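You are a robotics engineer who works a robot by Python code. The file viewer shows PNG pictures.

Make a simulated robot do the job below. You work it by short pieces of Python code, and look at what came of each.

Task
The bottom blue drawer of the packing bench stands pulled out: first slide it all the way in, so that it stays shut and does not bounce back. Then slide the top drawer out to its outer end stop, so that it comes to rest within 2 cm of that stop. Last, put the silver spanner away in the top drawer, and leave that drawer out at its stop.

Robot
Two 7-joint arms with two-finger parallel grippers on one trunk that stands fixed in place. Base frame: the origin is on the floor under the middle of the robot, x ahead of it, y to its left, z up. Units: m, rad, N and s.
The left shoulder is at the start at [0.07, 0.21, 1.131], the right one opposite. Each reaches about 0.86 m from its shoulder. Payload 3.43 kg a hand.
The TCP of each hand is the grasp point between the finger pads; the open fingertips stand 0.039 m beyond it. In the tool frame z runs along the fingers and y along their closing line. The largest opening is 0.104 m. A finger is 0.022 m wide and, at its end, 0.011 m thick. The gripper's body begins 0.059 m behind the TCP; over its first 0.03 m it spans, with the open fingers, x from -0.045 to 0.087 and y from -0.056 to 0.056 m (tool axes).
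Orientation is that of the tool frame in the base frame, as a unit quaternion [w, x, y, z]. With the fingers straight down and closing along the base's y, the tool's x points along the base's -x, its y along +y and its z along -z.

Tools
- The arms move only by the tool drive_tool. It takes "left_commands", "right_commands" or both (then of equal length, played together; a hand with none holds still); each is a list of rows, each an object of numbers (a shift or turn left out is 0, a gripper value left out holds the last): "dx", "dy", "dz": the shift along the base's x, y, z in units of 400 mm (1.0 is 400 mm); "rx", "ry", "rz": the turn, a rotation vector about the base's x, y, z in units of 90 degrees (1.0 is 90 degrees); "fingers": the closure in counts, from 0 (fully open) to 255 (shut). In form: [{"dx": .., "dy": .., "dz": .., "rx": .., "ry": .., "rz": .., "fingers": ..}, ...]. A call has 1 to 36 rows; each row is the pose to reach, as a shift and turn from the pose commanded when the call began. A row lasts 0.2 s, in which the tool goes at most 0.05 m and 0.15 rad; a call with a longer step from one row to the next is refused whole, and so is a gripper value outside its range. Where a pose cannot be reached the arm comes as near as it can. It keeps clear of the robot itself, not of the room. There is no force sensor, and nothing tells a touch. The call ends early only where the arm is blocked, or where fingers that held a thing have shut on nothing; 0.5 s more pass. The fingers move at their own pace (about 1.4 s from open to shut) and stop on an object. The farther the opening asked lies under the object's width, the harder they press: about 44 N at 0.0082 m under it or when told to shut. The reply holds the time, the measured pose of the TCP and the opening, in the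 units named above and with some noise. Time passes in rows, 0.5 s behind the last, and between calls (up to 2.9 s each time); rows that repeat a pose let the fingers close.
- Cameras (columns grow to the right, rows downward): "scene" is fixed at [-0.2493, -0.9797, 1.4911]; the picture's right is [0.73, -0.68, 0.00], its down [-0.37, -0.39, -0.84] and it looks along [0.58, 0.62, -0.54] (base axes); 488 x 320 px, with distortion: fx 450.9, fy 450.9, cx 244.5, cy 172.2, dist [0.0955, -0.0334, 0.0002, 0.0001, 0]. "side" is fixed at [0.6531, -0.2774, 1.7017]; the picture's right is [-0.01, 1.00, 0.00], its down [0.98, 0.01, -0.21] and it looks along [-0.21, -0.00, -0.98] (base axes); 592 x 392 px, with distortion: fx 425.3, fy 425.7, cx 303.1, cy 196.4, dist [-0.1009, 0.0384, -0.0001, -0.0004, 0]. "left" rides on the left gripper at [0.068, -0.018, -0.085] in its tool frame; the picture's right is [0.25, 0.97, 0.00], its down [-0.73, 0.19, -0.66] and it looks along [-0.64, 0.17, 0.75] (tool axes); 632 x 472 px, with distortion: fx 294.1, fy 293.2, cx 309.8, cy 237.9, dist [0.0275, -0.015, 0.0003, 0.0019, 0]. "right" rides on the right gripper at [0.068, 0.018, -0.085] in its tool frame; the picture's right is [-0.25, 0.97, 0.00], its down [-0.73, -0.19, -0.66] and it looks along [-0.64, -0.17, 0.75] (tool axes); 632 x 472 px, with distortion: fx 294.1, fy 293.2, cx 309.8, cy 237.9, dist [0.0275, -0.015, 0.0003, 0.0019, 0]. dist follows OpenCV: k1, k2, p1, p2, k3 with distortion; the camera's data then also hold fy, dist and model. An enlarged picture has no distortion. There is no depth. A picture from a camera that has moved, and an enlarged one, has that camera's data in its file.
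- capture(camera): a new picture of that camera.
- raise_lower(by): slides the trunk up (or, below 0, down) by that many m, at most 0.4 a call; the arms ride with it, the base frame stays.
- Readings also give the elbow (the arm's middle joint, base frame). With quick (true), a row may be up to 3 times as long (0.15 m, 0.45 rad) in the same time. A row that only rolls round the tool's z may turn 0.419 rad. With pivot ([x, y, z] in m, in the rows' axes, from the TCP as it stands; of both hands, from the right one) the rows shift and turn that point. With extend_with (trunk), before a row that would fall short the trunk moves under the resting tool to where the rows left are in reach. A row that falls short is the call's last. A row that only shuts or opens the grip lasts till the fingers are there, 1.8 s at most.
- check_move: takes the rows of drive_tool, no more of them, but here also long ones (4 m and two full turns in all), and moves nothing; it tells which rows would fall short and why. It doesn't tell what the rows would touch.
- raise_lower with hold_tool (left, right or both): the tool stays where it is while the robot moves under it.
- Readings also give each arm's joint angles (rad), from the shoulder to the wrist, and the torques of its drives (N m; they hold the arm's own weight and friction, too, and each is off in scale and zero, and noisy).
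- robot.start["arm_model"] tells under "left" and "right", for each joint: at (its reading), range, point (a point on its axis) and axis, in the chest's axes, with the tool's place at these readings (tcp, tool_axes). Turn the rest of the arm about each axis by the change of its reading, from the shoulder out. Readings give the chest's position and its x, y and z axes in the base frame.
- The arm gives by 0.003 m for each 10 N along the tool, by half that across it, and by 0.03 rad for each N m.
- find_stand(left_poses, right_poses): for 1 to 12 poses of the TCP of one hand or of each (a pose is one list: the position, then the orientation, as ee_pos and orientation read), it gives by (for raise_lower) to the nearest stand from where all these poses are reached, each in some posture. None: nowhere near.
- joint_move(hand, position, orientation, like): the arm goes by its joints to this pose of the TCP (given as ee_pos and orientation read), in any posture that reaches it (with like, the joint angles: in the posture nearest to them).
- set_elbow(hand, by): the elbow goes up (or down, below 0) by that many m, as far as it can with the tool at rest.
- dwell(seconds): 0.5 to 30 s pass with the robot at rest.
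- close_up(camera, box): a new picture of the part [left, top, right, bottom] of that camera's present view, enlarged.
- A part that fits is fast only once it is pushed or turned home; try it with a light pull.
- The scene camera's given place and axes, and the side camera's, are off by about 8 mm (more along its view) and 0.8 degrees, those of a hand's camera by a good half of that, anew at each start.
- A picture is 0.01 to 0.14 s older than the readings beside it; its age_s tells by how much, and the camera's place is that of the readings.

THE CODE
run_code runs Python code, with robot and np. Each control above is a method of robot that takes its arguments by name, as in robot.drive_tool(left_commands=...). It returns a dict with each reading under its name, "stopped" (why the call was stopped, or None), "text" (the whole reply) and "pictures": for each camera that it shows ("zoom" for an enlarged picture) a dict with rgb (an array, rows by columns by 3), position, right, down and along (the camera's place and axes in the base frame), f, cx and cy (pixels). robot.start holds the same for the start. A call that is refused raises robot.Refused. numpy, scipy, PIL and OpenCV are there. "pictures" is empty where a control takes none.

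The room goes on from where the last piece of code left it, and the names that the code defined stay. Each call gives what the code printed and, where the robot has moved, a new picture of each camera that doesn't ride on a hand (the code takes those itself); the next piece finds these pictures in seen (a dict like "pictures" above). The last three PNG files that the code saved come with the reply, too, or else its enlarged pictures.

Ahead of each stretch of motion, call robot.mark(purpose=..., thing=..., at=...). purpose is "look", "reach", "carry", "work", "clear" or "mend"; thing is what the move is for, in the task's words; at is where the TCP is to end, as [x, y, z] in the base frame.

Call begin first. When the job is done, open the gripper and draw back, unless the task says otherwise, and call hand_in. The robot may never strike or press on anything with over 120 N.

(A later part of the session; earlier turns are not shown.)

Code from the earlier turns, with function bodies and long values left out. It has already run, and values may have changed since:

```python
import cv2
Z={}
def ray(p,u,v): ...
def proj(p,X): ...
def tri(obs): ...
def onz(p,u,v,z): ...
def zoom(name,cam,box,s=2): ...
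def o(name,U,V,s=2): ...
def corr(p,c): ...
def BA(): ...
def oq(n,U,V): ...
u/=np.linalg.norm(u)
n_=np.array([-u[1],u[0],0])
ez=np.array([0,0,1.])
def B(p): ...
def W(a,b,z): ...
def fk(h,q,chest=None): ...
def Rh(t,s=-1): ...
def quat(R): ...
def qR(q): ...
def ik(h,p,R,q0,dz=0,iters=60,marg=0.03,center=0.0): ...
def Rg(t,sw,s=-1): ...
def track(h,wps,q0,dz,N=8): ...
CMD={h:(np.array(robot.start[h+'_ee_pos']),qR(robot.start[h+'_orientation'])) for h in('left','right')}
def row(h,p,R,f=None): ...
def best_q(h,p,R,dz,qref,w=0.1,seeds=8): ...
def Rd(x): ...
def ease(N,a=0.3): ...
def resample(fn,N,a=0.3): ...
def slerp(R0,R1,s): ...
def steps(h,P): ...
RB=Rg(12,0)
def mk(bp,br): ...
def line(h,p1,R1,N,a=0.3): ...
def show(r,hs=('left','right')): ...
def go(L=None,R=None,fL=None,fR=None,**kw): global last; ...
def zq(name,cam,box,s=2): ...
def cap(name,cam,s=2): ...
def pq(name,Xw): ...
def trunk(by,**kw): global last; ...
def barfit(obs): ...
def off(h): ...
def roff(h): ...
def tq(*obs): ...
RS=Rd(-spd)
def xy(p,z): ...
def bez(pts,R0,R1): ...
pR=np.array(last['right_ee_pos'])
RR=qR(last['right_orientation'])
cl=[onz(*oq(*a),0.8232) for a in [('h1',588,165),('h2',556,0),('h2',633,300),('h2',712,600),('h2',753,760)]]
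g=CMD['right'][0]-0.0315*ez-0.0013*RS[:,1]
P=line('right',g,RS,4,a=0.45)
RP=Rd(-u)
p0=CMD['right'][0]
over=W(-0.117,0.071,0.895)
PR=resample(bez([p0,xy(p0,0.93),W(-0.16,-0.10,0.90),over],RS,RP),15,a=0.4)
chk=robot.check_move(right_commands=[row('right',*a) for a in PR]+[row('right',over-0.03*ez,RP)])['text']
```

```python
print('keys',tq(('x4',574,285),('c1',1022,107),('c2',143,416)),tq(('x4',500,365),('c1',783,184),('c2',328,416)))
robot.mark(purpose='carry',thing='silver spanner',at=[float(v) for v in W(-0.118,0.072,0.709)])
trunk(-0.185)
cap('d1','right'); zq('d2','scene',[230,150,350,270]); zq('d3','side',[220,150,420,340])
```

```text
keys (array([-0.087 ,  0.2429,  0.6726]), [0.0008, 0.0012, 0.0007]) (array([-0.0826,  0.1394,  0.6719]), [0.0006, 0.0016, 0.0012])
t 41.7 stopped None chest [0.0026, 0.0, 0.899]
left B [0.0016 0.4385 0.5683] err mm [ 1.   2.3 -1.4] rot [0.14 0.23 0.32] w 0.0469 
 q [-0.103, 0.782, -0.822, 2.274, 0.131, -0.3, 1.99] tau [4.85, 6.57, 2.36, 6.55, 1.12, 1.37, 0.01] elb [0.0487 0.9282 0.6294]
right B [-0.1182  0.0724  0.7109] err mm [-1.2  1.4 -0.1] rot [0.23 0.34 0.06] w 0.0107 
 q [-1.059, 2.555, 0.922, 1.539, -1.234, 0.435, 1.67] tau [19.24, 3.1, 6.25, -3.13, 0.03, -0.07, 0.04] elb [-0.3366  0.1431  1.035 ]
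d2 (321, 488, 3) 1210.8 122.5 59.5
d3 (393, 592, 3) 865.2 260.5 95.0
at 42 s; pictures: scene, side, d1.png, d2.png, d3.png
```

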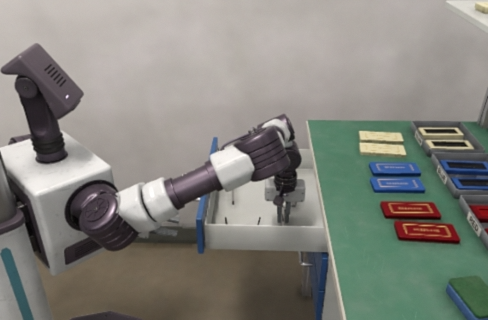

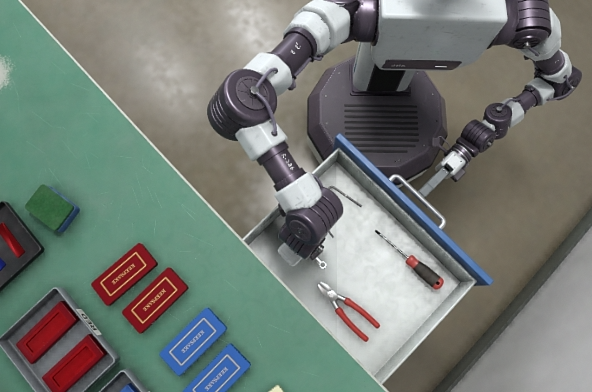

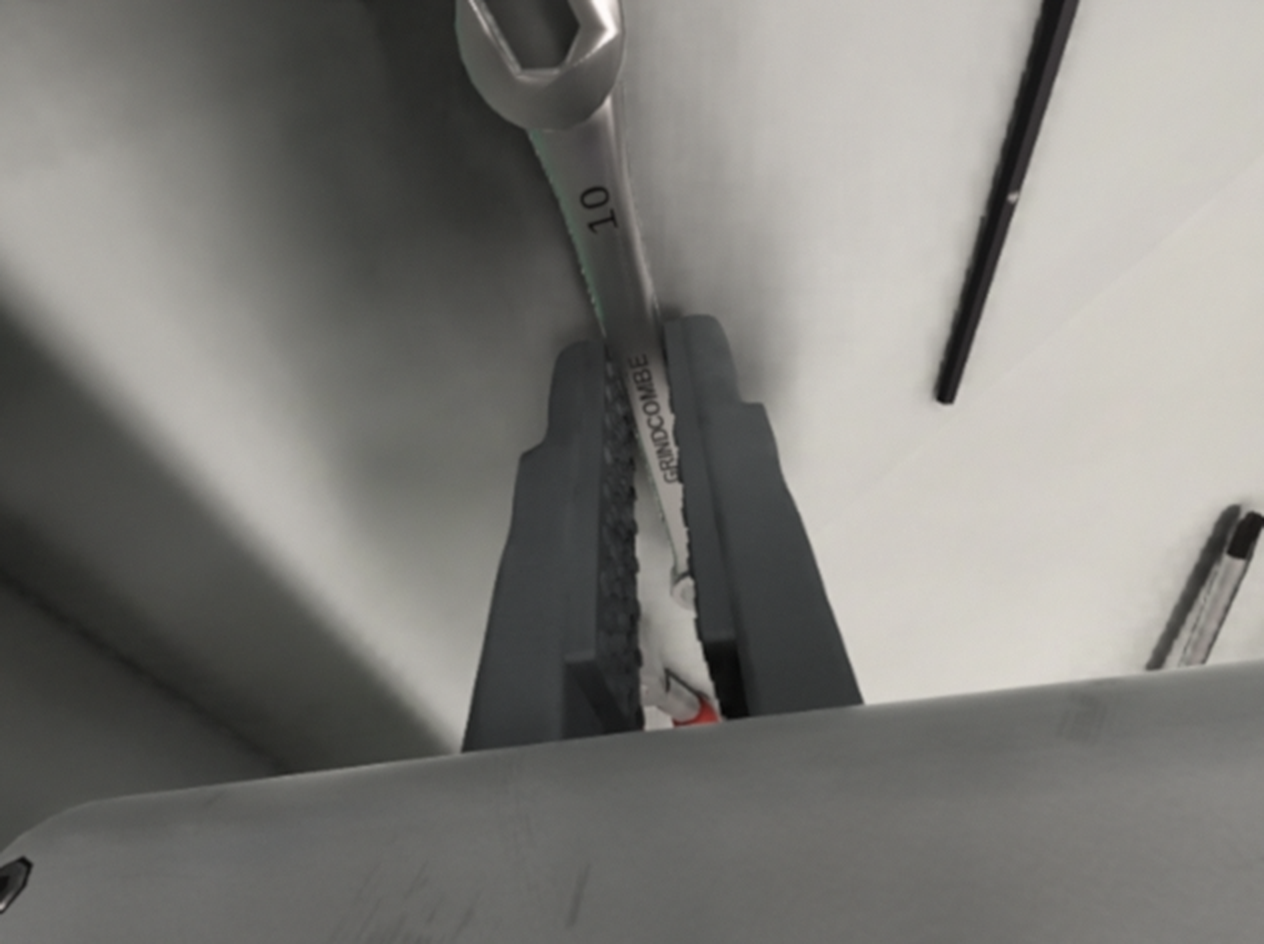

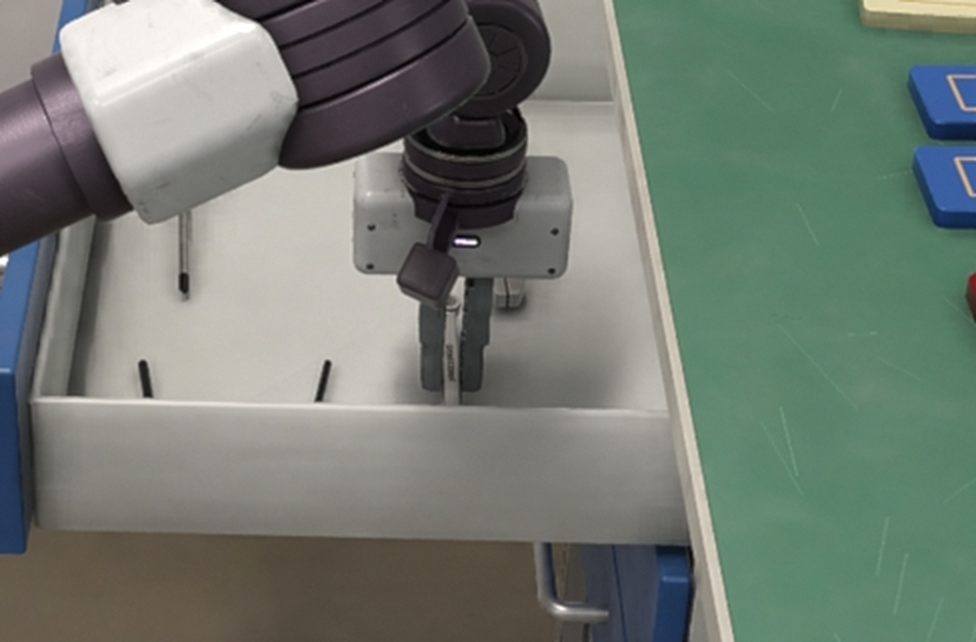

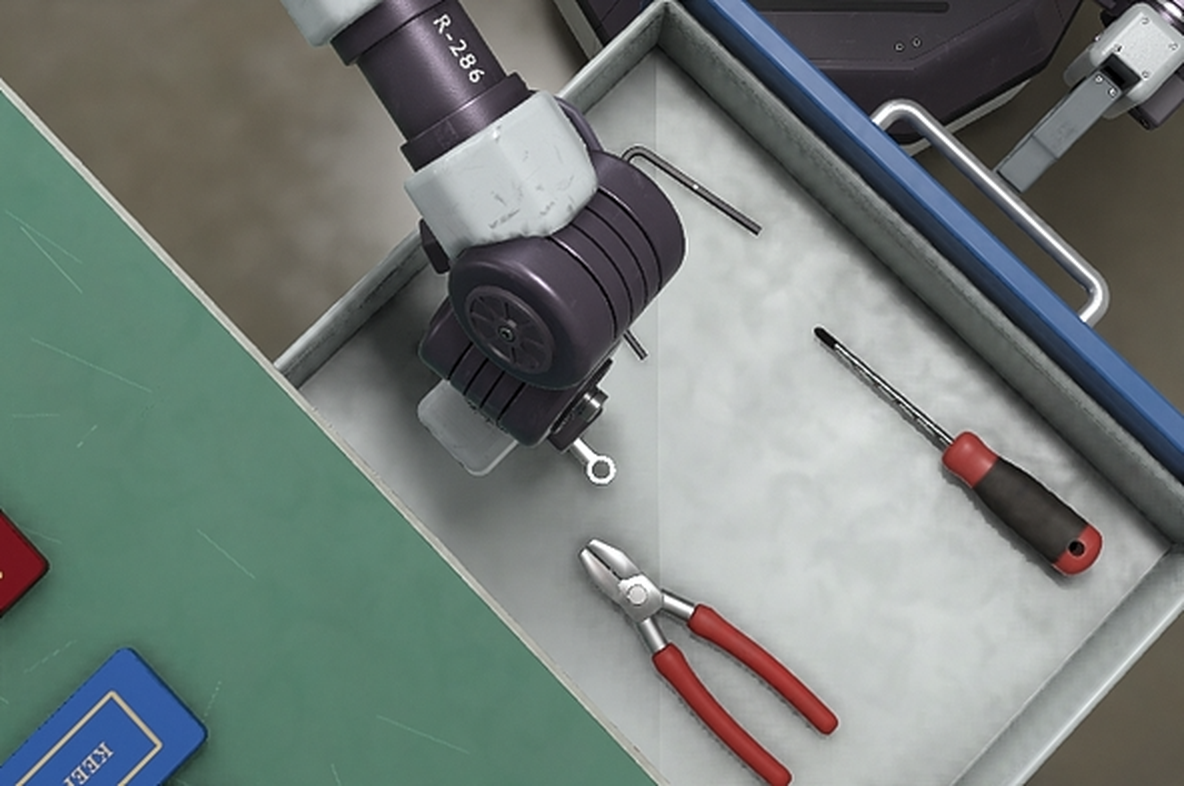

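```python
k=tq(('c1',783,184),('d1',945,402),('x4',500,365),('c2',328,416)); print(k,tq(('c1',792,67),('d1',1012,198)))
assert abs(k[0][2]-0.672)<0.003
put=CMD['right'][0]-0.0178*ez
P=line('right',put,RP,3,a=0.45); P+=[P[-1]]
chk=robot.check_move(right_commands=[row('right',*a) for a in P])['text']; print(chk); assert 'every row' in chk
robot.mark(purpose='carry',thing='silver spanner',at=[float(v) for v in put])
go(R=P,fR=[255,255,255,190])
cap('e1','right')
assert last['right_gripper_width']>0.022
robot.mark(purpose='clear',thing='silver spanner',at=[float(v) for v in put+0.21*ez])
trunk(0.21)
cap('e2','right'); zq('e3','scene',[185,130,345,320])
```

```text
(array([-0.0827,  0.1395,  0.6719]), [0.0016, 0.0003, 0.0007, 0.0012]) (array([-0.1277,  0.1484,  0.6696]), [0.0001, 0.0001])
every row is in reach
t 42.9 stopped None chest [0.0024, 0.0001, 0.8991]
right B [-0.1185  0.0717  0.6951] err mm [-1.5  0.7  1.9] rot [-0.17 -0.19  0.01] w 0.0258 
 q [-1.087, 2.552, 0.915, 1.545, -1.208, 0.401, 1.682] tau [16.26, 2.48, 4.93, -1.27, 0.15, 0.55, 0.0] elb [-0.3374  0.1366  1.0243]
t 46.0 stopped None chest [0.0027, -0.0004, 1.1086]
left B [0.0023 0.439  0.7771] err mm [ 1.7  2.8 -2.1] rot [0.14 0.23 0.32] w 0.0469 
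 q [-0.103, 0.782, -0.822, 2.276, 0.131, -0.302, 1.99] tau [5.19, 7.26, 2.48, 6.73, 1.16, 1.36, 0.09] elb [0.0503 0.9295 0.8411]
right B [-0.1174  0.0736  0.9033] err mm [-0.4  2.6  0.6] rot [-0.15  0.06  0.16] w 0.0266 
 q [-1.093, 2.55, 0.92, 1.552, -1.21, 0.396, 1.686] tau [20.08, 2.02, 6.17, -3.05, -0.25, 0.07, -0.01] elb [-0.3351  0.1393  1.2339]
e3 (321, 488, 3) 767.9 209.4 71.7
at 46 s; pictures: scene, side, e1.png, e2.png, e3.png
```

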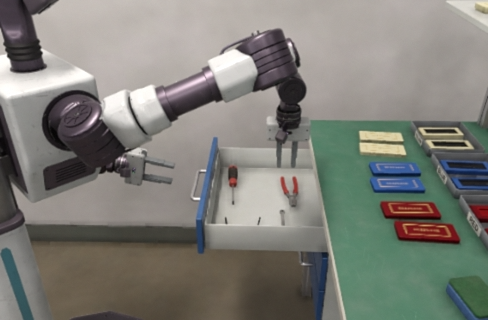

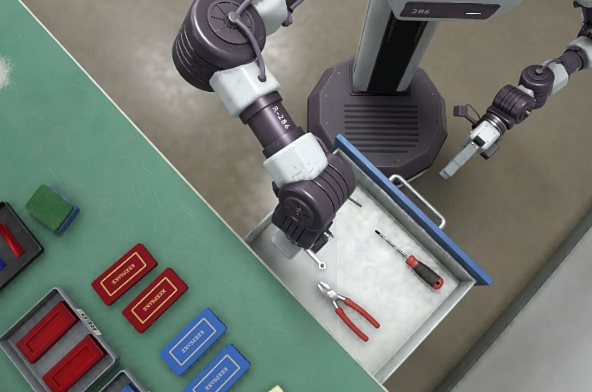

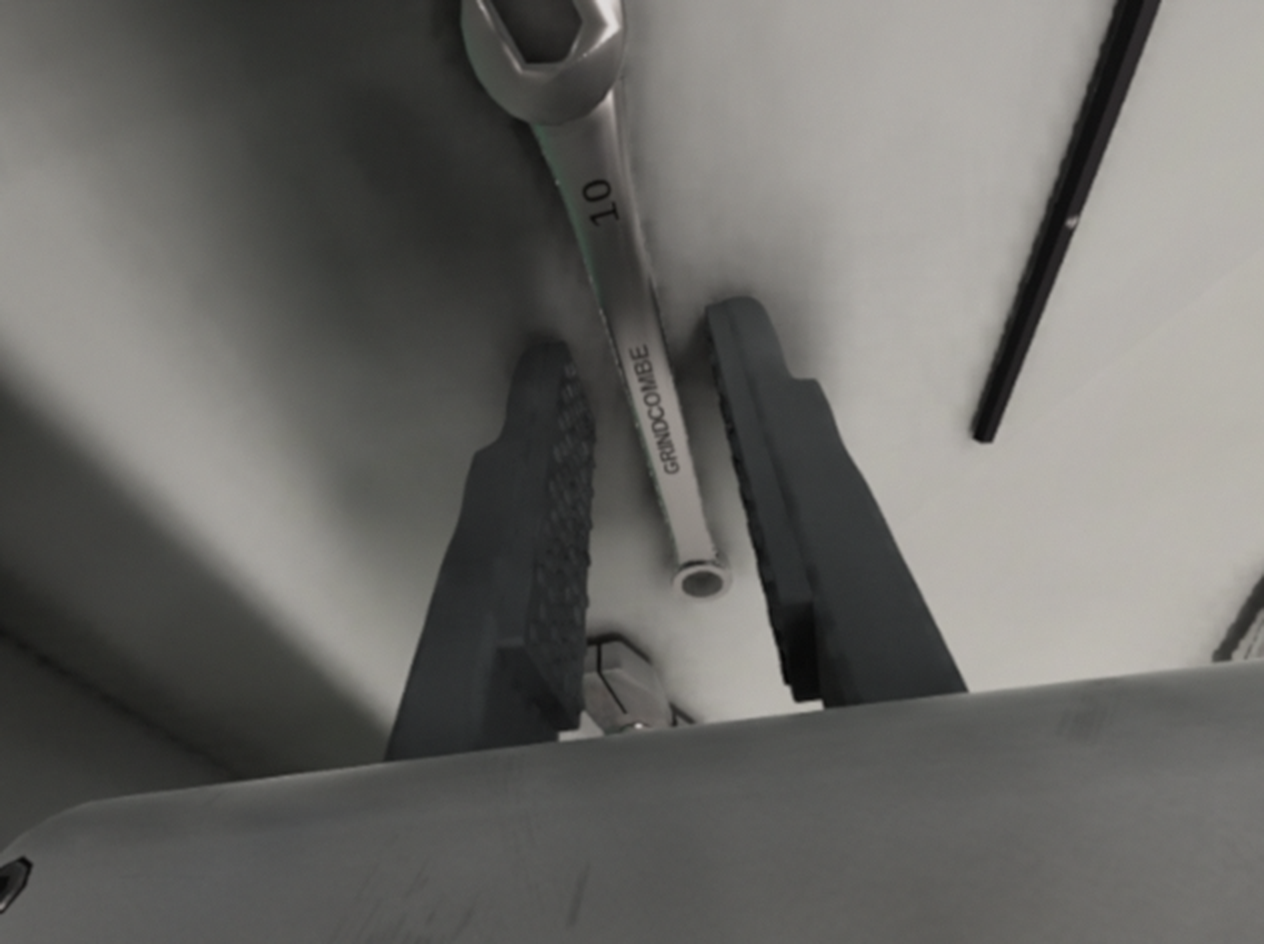

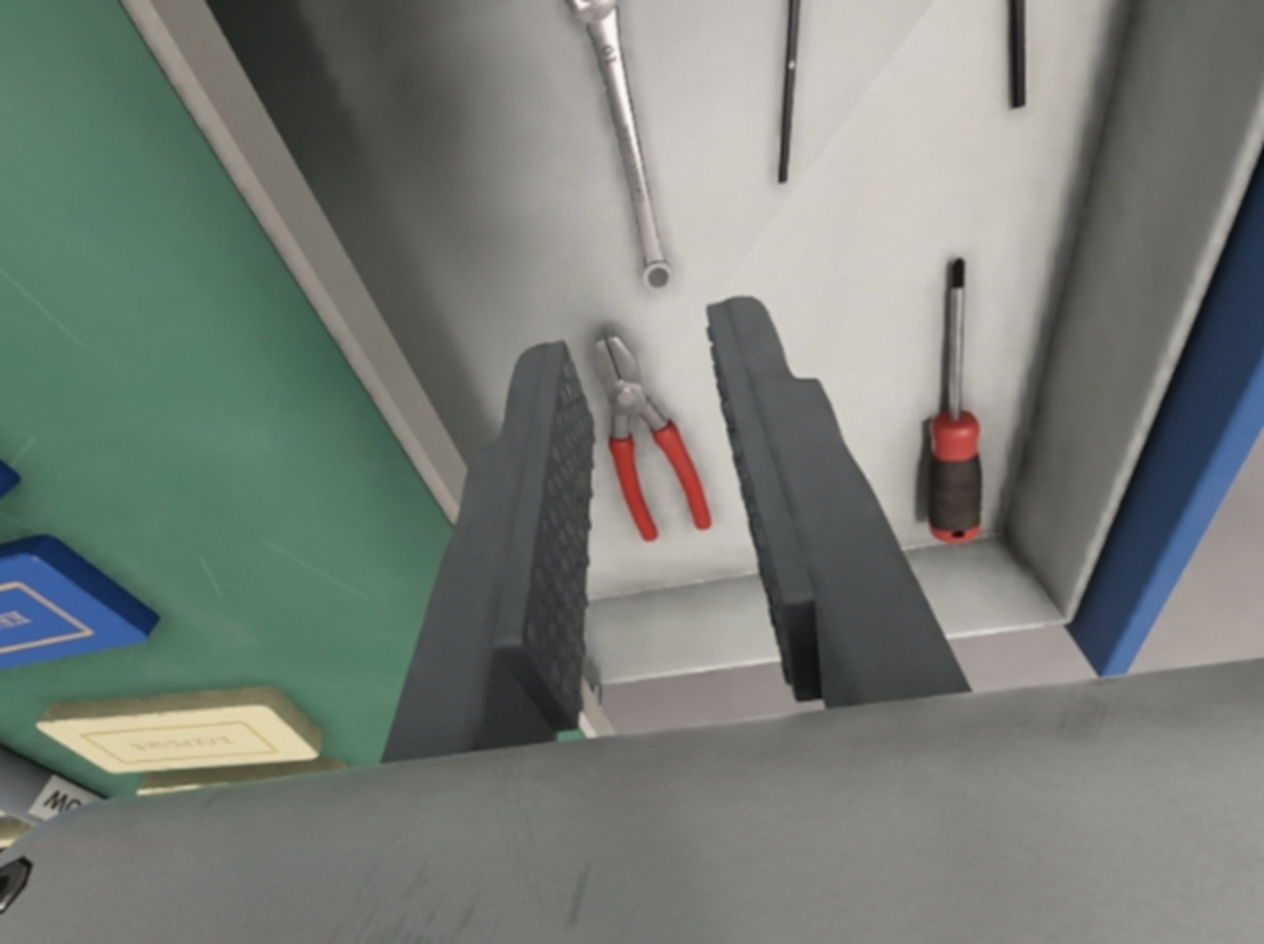

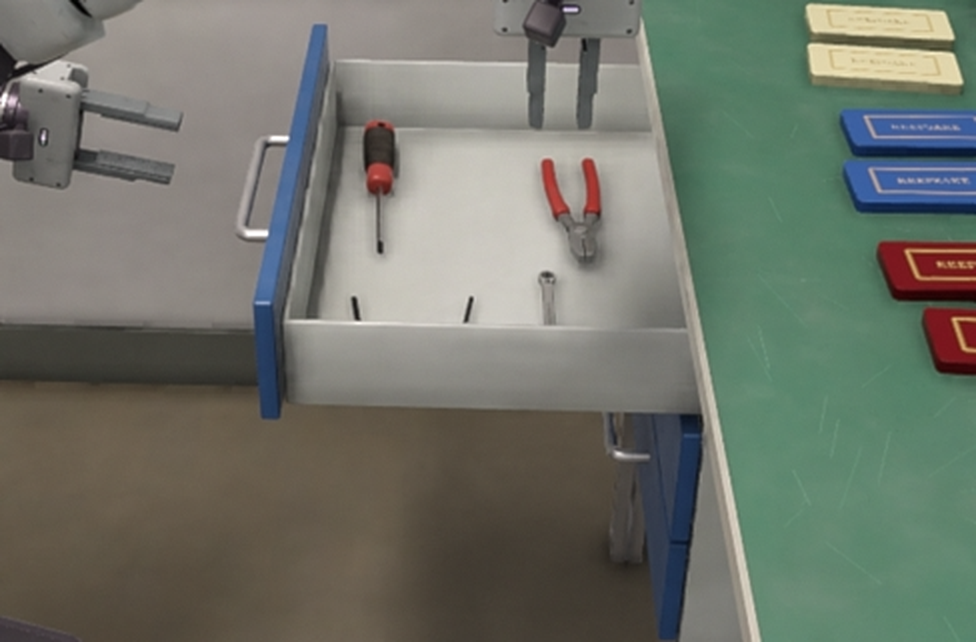

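```python
PR=line('right',W(-0.26,0.11,0.96),RP,7,a=0.45); PL=line('left',CMD['left'][0]+0.035*n_,RB,7,a=0.45)
chk=robot.check_move(left_commands=[row('left',*a) for a in PL],right_commands=[row('right',*a) for a in PR])['text']; print(chk); assert 'every row' in chk
robot.mark(purpose='clear',thing='top drawer',at=[float(v) for v in PR[-1][0]])
go(PL,PR,fL=0,fR=0)
zq('f1','side',[230,100,500,390]); zq('f2','scene',[290,255,360,320])
a=Z['x4']['rgb'][200:260,410:475]; m=cv2.matchTemplate(Z['f1']['rgb'][180:280,390:495],a,cv2.TM_CCOEFF_NORMED); print('top drawer shift px (1.7 mm each)',np.array(cv2.minMaxLoc(m)[3])-20,m.max())
```

```text
every row is in reach
t 47.9 stopped None chest [0.0026, -0.0003, 1.1093]
left B [0.0022 0.4732 0.7769] err mm [ 1.6  2.  -2.3] rot [ 0.2  -0.16  0.03] w 0.104 
 q [-0.199, 0.871, -0.805, 2.306, 0.183, -0.215, 1.97] tau [3.65, 8.6, 2.77, 6.68, 1.13, 1.27, 0.06] elb [0.0518 0.9601 0.8656]
right B [-0.2622  0.1128  0.9583] err mm [-2.2  2.8 -1.7] rot [-0.15  0.06  0.16] w 0.1033 
 q [-0.639, 2.241, 0.665, 2.054, -1.234, 0.414, 1.752] tau [12.78, 7.74, 5.93, -3.06, -0.08, 0.12, -0.06] elb [-0.4857  0.1603  1.2831]
f1 (393, 592, 3) 556.4 210.8 129.2
f2 (321, 488, 3) 2252.7 -154.3 -409.8
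top drawer shift px (1.7 mm each) [0 0] 0.9984483
at 48 s; pictures: scene, side, f1.png, f2.png
```

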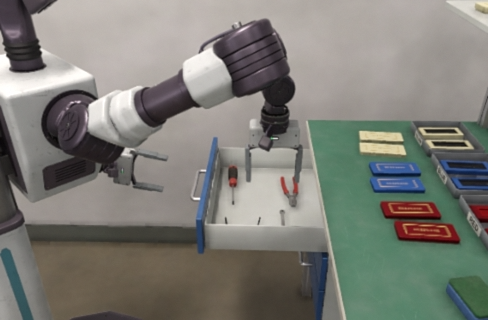

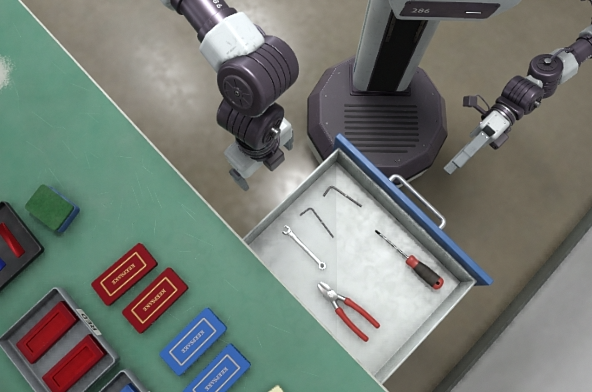

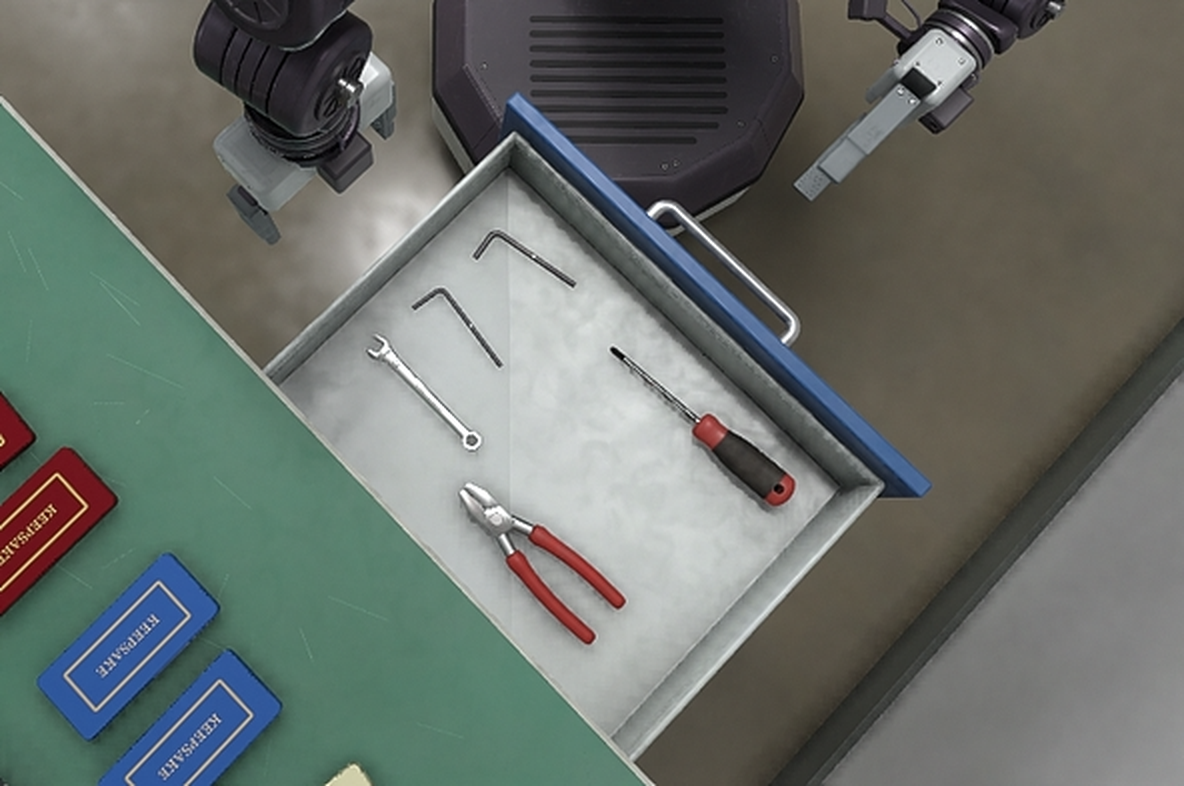

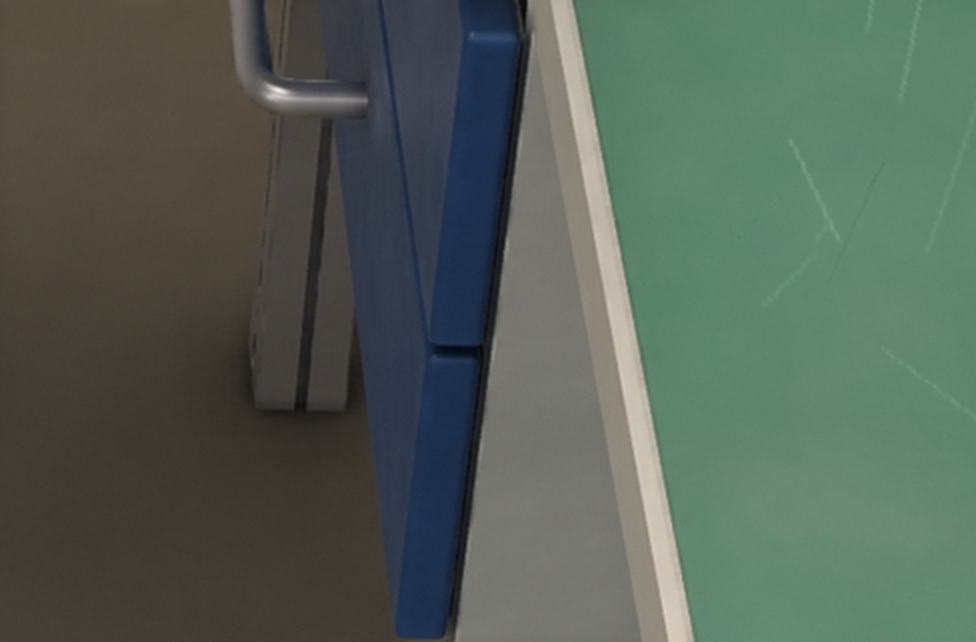

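Request:
hand_in()

```text
Handed in.
```

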